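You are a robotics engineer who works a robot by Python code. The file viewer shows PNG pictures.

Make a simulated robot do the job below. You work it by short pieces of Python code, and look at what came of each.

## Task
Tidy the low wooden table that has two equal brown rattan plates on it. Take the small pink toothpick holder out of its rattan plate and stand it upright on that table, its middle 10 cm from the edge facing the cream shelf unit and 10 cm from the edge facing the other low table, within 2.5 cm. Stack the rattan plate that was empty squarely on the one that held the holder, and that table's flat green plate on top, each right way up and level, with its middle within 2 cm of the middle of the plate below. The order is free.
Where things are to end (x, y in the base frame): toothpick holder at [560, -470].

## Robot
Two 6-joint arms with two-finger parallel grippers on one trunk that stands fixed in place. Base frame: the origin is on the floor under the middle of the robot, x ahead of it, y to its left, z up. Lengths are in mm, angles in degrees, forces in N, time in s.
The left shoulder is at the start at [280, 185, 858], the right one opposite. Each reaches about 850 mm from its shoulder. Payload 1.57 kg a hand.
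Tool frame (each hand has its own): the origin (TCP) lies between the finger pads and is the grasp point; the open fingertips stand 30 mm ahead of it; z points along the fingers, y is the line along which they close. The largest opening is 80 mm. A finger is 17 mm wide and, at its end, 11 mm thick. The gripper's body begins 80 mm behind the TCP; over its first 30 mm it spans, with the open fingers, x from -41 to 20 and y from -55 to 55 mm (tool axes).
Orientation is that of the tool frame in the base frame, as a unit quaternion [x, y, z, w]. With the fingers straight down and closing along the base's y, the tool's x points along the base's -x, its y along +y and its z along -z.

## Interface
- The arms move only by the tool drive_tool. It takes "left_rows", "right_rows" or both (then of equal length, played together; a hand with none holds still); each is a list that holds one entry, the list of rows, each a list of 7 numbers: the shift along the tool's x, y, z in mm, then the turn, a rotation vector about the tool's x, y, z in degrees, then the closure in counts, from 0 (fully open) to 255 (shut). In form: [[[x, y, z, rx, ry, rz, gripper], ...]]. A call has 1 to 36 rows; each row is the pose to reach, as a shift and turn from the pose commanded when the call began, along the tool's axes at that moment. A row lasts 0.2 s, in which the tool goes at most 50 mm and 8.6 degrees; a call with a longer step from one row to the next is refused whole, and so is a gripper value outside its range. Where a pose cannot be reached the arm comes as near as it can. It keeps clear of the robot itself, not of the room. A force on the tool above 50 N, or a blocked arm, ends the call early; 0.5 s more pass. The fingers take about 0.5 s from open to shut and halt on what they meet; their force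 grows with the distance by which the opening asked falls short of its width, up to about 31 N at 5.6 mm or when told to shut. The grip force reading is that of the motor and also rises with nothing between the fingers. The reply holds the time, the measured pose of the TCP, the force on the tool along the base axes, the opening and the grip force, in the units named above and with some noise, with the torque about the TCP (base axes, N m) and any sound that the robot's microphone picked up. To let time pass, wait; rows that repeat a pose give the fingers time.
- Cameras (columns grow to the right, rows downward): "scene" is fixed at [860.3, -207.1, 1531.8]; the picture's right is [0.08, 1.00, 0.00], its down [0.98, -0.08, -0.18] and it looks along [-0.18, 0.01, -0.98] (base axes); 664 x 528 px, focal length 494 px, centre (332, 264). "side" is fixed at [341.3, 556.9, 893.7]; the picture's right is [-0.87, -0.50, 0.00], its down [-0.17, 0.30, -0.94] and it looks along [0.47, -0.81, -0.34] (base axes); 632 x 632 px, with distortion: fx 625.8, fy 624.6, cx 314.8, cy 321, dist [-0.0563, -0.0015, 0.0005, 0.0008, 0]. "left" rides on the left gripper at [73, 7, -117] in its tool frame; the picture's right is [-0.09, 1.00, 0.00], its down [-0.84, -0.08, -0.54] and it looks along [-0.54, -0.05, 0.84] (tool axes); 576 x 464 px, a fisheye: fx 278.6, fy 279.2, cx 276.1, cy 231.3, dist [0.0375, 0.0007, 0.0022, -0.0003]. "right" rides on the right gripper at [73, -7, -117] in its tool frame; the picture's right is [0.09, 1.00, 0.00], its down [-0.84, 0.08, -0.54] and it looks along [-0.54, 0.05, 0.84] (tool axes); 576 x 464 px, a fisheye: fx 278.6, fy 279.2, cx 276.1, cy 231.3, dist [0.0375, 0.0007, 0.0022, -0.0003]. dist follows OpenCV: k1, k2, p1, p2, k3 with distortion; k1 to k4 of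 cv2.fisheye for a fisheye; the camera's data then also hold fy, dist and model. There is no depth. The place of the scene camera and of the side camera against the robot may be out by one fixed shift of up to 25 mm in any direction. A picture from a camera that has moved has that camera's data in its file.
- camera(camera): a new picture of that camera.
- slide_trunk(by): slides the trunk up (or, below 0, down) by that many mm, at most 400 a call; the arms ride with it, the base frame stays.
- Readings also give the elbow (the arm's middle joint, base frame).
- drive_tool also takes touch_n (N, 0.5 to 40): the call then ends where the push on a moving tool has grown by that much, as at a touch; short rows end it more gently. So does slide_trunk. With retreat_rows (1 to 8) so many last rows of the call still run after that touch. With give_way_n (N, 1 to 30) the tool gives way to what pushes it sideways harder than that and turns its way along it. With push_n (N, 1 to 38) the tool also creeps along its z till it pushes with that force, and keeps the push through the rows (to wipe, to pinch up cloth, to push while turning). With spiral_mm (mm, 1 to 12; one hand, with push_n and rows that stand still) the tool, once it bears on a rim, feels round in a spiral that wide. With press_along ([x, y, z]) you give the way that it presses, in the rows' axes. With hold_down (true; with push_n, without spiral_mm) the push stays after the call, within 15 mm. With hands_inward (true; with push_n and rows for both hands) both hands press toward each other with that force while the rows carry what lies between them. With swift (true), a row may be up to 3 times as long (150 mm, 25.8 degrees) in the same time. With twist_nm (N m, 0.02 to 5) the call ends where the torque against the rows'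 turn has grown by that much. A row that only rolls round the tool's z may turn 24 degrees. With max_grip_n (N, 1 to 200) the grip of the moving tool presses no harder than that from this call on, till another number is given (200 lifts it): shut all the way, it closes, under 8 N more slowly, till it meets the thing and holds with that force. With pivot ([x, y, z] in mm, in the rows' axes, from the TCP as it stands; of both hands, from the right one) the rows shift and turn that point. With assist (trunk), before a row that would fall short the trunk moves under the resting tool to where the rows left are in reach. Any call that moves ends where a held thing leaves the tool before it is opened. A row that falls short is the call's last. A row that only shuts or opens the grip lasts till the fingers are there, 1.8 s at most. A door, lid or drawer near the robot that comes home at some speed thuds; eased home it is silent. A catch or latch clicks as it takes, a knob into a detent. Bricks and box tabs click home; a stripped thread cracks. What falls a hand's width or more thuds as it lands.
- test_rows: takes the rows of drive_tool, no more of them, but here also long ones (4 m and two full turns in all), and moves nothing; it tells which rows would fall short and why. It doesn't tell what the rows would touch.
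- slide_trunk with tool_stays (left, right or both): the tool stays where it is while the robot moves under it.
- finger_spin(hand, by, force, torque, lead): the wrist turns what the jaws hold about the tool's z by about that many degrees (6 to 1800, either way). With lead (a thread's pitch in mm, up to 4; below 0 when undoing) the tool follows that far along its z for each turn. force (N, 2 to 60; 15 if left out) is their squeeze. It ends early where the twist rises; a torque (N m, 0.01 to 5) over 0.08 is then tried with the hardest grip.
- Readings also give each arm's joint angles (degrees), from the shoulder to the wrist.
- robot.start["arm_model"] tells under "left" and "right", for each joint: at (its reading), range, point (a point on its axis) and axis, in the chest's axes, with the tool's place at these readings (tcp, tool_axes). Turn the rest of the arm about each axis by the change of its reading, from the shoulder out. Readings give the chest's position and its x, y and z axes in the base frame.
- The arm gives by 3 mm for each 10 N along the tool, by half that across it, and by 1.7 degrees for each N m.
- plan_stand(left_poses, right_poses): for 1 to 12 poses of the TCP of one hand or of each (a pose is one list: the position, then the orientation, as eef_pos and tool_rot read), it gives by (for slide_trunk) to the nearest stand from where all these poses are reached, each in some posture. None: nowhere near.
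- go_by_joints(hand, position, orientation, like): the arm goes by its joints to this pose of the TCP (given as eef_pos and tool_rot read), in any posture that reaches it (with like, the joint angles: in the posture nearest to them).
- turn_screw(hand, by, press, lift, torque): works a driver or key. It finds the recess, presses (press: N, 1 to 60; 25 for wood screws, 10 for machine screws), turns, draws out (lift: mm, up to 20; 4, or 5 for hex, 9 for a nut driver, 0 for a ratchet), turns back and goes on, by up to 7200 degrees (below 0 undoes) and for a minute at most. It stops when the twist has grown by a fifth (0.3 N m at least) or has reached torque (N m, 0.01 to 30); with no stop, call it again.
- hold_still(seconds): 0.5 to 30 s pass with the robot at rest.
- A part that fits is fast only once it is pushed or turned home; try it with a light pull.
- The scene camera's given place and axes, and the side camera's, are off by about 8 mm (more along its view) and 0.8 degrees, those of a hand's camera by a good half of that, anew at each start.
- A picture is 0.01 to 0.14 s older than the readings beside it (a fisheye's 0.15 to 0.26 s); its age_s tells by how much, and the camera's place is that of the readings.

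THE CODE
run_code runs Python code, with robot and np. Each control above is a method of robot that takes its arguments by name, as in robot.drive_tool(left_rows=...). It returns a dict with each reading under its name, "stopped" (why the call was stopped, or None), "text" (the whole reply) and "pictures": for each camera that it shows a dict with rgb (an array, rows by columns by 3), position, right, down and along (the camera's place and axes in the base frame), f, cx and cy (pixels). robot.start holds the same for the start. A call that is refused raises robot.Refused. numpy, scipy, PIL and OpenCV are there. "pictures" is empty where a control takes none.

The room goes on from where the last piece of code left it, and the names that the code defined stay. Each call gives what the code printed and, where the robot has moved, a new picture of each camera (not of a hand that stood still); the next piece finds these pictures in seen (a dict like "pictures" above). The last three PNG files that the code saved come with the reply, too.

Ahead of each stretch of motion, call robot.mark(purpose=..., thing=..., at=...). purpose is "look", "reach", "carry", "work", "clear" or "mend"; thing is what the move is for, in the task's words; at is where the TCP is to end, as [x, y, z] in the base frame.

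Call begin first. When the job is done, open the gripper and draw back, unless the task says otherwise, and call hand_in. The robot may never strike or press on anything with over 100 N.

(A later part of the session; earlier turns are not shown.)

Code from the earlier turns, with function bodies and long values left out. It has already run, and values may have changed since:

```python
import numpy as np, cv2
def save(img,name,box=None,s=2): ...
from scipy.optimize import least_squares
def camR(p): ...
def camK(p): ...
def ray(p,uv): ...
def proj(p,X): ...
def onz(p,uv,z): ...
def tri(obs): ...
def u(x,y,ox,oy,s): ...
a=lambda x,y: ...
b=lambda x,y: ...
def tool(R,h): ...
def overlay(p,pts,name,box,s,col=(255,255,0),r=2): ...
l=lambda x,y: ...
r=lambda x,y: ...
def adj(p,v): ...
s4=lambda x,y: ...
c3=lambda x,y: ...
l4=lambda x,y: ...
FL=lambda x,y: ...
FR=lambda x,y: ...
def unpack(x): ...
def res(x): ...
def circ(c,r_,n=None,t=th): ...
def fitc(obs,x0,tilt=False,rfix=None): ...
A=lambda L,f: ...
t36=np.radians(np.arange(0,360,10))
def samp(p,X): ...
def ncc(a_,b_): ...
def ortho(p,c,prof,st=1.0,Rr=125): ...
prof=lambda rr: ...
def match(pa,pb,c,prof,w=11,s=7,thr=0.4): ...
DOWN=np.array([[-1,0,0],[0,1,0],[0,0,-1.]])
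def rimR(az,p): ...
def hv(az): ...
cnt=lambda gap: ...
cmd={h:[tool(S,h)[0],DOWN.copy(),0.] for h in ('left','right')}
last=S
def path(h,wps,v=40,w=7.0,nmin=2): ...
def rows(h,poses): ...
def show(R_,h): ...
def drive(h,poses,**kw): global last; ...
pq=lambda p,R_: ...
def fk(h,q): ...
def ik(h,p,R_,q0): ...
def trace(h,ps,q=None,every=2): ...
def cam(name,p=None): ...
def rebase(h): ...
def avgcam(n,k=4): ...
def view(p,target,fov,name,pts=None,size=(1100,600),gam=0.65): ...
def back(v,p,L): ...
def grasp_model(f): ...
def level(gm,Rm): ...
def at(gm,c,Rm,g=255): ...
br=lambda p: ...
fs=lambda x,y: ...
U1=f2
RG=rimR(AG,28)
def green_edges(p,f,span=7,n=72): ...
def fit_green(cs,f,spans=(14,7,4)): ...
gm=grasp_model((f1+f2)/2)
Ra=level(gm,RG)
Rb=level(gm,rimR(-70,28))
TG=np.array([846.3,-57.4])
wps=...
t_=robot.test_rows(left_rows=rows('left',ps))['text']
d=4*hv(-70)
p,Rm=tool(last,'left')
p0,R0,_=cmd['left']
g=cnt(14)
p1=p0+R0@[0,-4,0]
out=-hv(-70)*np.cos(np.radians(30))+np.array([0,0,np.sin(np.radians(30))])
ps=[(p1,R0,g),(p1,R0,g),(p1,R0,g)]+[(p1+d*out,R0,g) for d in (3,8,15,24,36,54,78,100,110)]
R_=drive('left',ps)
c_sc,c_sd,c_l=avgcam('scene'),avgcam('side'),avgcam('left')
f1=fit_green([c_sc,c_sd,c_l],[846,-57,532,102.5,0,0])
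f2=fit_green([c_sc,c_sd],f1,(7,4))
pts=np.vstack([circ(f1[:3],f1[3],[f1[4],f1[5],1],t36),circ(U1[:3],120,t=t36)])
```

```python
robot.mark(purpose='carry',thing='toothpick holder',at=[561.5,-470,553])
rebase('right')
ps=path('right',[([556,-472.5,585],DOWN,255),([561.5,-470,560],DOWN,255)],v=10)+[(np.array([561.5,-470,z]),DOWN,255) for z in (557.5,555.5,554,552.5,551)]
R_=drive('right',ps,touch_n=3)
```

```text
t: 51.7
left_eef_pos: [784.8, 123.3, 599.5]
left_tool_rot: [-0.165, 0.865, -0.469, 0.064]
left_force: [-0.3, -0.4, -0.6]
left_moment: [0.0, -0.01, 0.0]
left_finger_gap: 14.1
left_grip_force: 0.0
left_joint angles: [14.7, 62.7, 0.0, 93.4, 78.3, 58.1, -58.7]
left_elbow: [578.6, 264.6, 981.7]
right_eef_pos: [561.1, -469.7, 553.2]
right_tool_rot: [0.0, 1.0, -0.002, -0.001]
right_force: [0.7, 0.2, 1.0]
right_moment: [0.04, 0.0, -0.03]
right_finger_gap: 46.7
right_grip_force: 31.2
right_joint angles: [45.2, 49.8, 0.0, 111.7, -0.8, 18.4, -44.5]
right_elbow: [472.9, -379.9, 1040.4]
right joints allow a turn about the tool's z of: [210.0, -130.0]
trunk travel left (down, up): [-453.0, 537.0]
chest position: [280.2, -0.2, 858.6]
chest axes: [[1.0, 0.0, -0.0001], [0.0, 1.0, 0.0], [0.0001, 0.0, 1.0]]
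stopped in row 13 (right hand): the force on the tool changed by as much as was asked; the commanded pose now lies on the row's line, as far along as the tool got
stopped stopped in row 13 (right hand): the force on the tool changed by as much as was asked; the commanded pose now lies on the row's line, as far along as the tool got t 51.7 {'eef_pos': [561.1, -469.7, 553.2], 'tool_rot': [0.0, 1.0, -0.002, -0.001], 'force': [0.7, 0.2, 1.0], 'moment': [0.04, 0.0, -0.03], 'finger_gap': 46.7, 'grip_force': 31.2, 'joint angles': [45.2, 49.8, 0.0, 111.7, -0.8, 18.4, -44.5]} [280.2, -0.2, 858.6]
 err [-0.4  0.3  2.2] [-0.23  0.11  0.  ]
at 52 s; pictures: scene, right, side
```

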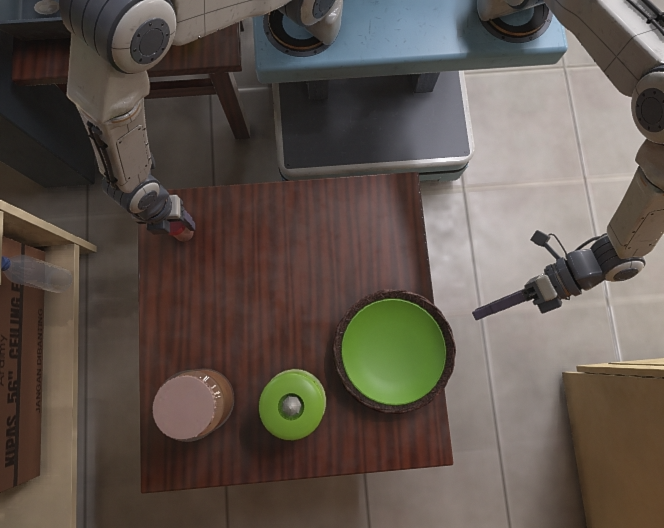

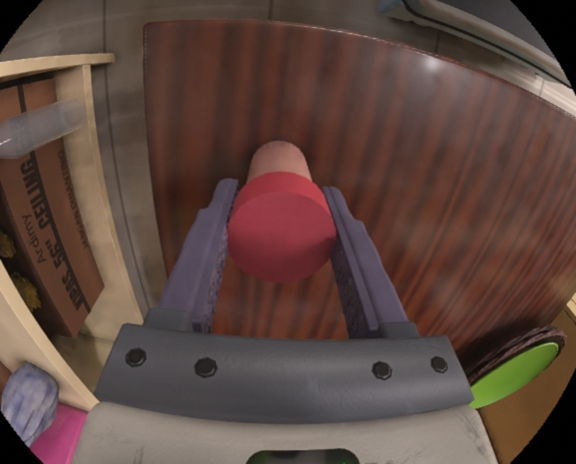

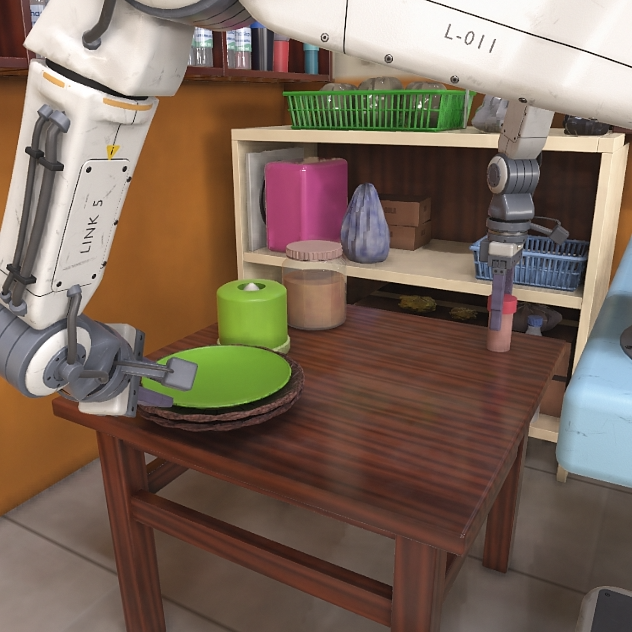

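```python
robot.mark(purpose='clear',thing='toothpick holder',at=[535,-465,720])
p0,R0,_=cmd['right']
R_=drive('right',[(p0,R0,0)])
pr=path('right',[(p0+[0,0,70],R0,0),([535,-465,720],R0,0)],v=34)
pl0,Rl0,g0=cmd['left']; n=len(pr); s_=0.5-0.5*np.cos(np.pi*np.arange(1,n+1)/n)
pl=[(pl0+s*np.array([-25,25,80]),Rl0,g0*(1-s)) for s in s_]
R_=robot.drive_tool(left_rows=rows('left',pl),right_rows=rows('right',pr)); last=R_
cmd['left']=list(pl[-1]); cmd['right']=list(pr[-1]); show(R_,'left'); show(R_,'right')
c_sc,c_sd,c_l,c_r=avgcam('scene'),avgcam('side'),avgcam('left'),avgcam('right')
pts=np.vstack([circ([560,-470,569.5],24,t=t36),circ([560,-470,477],20.5,t=t36),[[460,y,476] for y in range(-570,-300,20)],[[x,-570,476] for x in range(460,700,20)]])
overlay(c_r,pts,'a.png',(150,60,400,260),4,r=1); overlay(c_sc,pts,'b.png',(125,175,245,275),7,r=1)
save(br(c_sd),'c.png',(115,320,325,450),5)
```

```text
stopped None t 52.2 {'eef_pos': [561.1, -469.7, 553.0], 'tool_rot': [0.0, 1.0, -0.002, -0.001], 'force': [-0.4, -0.9, 0.2], 'moment': [-0.03, 0.02, 0.0], 'finger_gap': 79.5, 'grip_force': 0.0, 'joint angles': [45.2, 49.8, 0.0, 111.7, -0.7, 18.4, -44.5]} [280.2, -0.2, 858.6]
 err [ 0.   0.  -0.2] [0. 0. 0.]
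stopped None t 54.2 {'eef_pos': [757.3, 147.1, 681.2], 'tool_rot': [-0.165, 0.865, -0.468, 0.066], 'force': [-0.3, 0.3, -1.1], 'moment': [0.04, -0.02, -0.01], 'finger_gap': 79.8, 'grip_force': 0.1, 'joint angles': [18.5, 48.9, 0.0, 102.8, 72.8, 60.7, -54.3]} [280.2, -0.2, 858.6]
stopped None t 54.2 {'eef_pos': [535.2, -464.6, 719.4], 'tool_rot': [0.0, 1.0, -0.002, -0.001], 'force': [-0.3, 0.0, -0.1], 'moment': [0.0, -0.05, -0.01], 'finger_gap': 79.5, 'grip_force': 0.1, 'joint angles': [47.5, 23.6, 0.0, 116.6, -0.4, 39.8, -47.3]} [280.2, -0.2, 858.6]
at 54 s; pictures: scene, right, left, side, a.png, b.png, c.png
```

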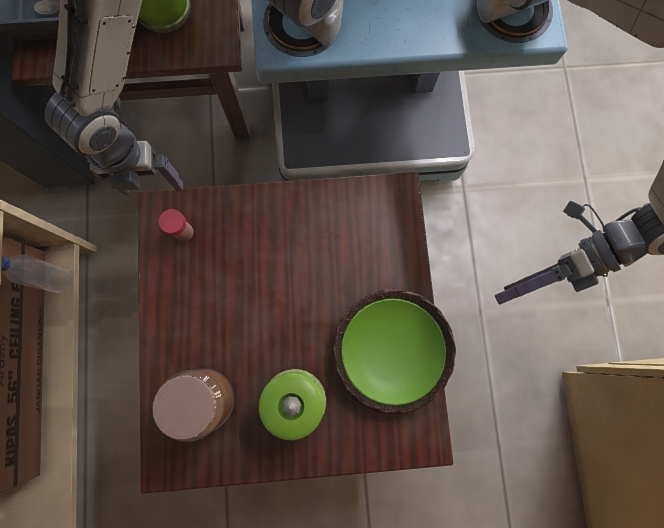

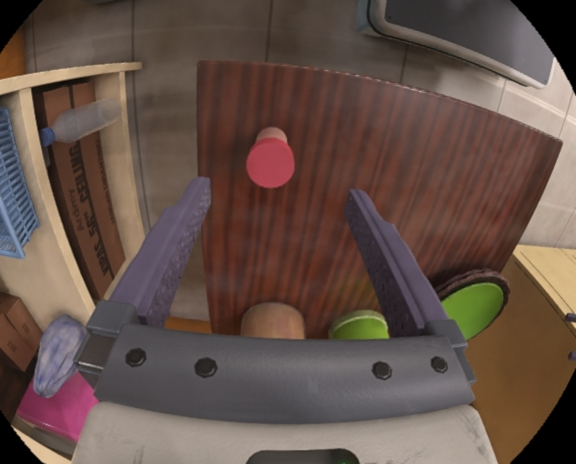

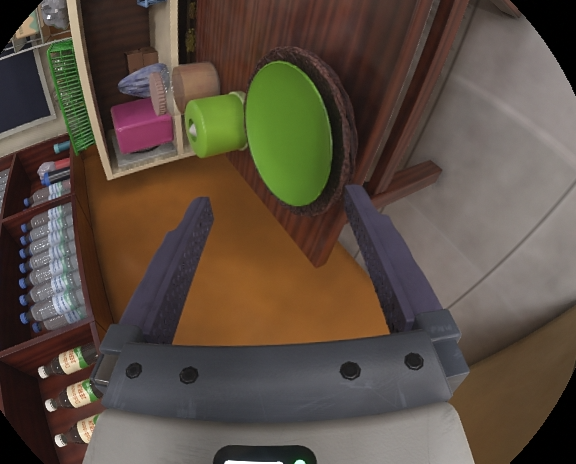

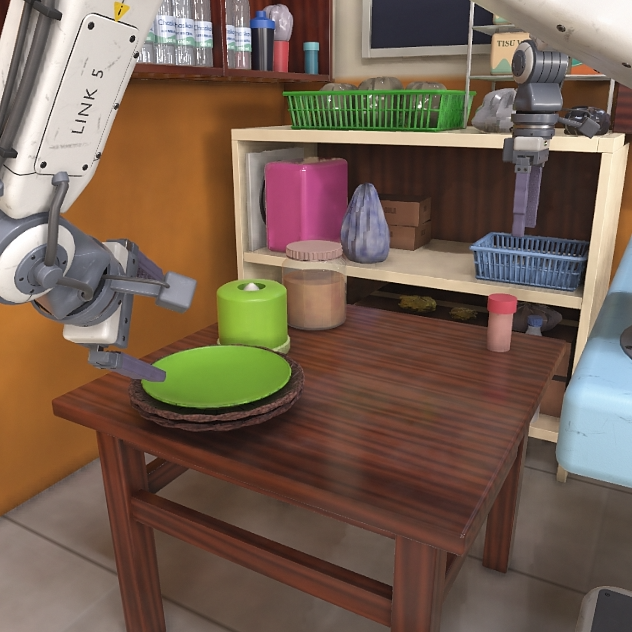

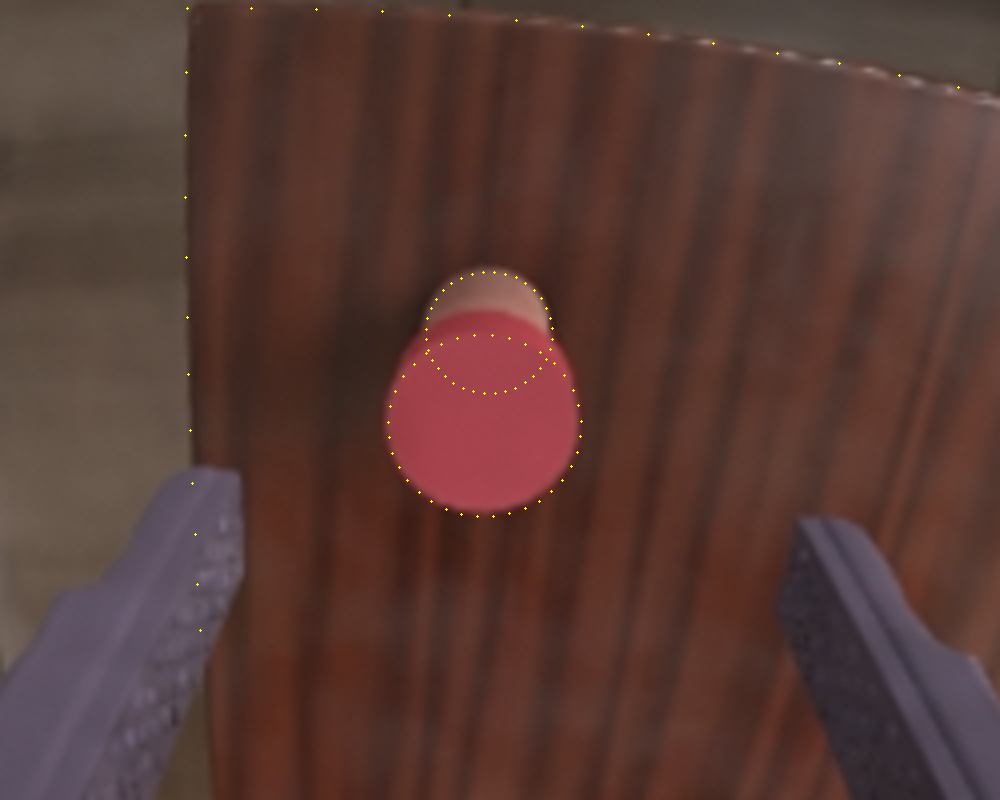

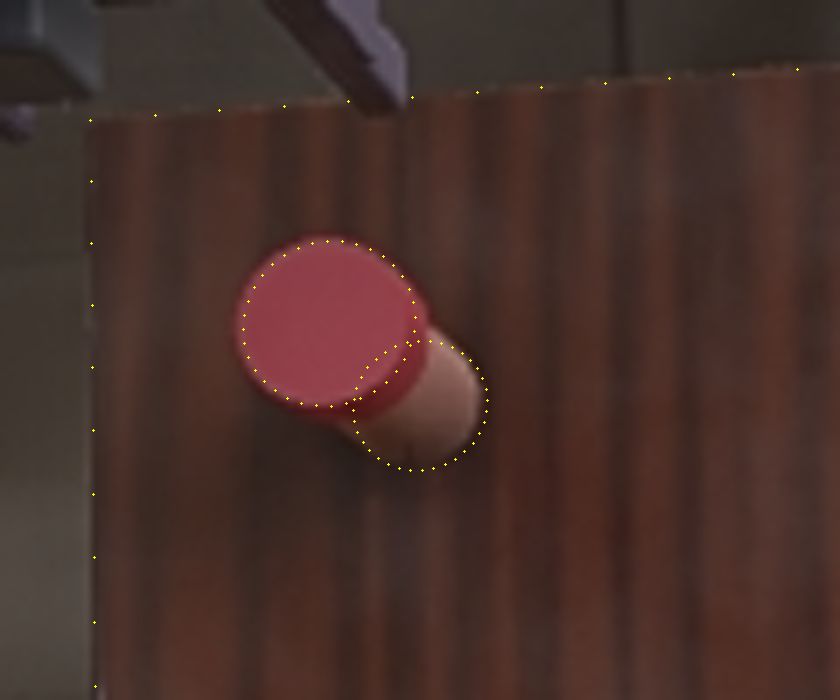

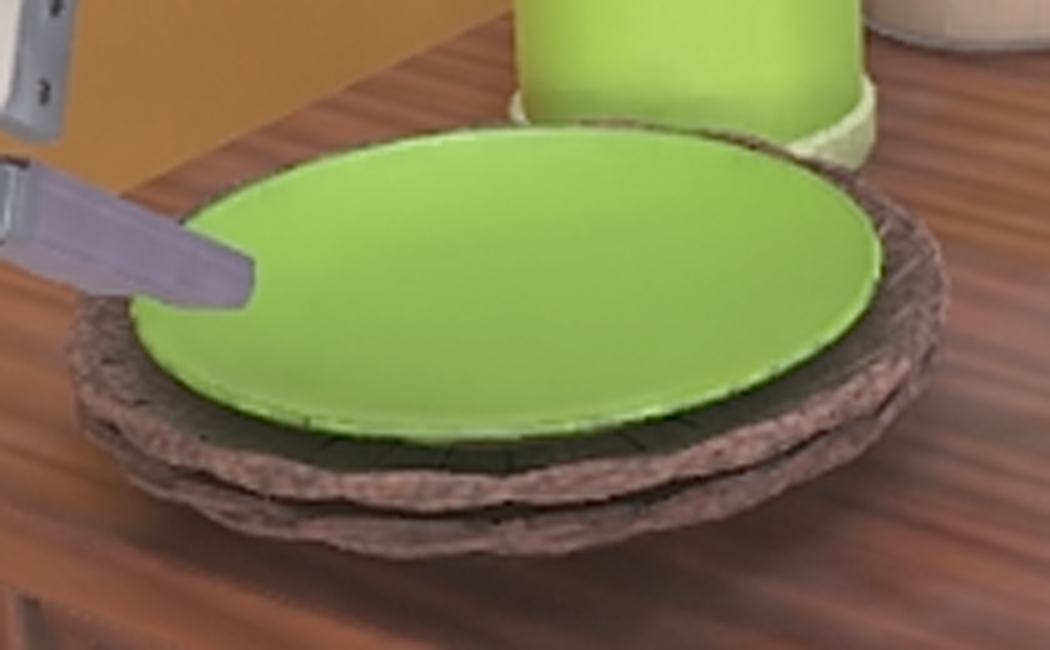

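```python
fg=fit_green([c_sc,c_sd],[845,-54,531,102.5,0,0],(6,4))
ob=[(c_sd,A([(600,120),(948,285),(440,511),(66,350),(850,168),(700,472),(850,417),(150,455),(300,497)],fs)),
(c_sc,A([(390,48),(92,350),(400,666),(705,355),(180,140),(612,142),(182,572),(612,578)],lambda x,y:u(x,y,315,280,5)))]
fu,e=fitc(ob,[845,-54,525,120],True);print('upper',fu,e,np.degrees(fu[4:]))
L=A([(420,558),(560,553),(250,531),(740,503),(880,425),(938,345),(130,478),(80,425)],fs)
for z in (507,509):
    W=onz(c_sd,L,z)[:,:2]; o2=least_squares(lambda c:np.linalg.norm(W-c,axis=1)-120,[846,-57]); print('lower',z,o2.x,np.std(o2.fun))
```

```text
[845.64 -54.26 530.74 102.98  -0.     0.  ] 0.39 [-0.04  0.24] [70, 54]
upper [844.08 -51.52 524.58 120.76  -0.01   0.02] 0.4398245093934382 [-0.36  1.17]
lower 507 [848.57 -53.83] 1.7298767401571806
lower 509 [846.38 -51.22] 1.8351827987330027
at 54 s; pictures: none, as the robot has not moved
```

Request:
hand_in()

```text
Handed in.
```

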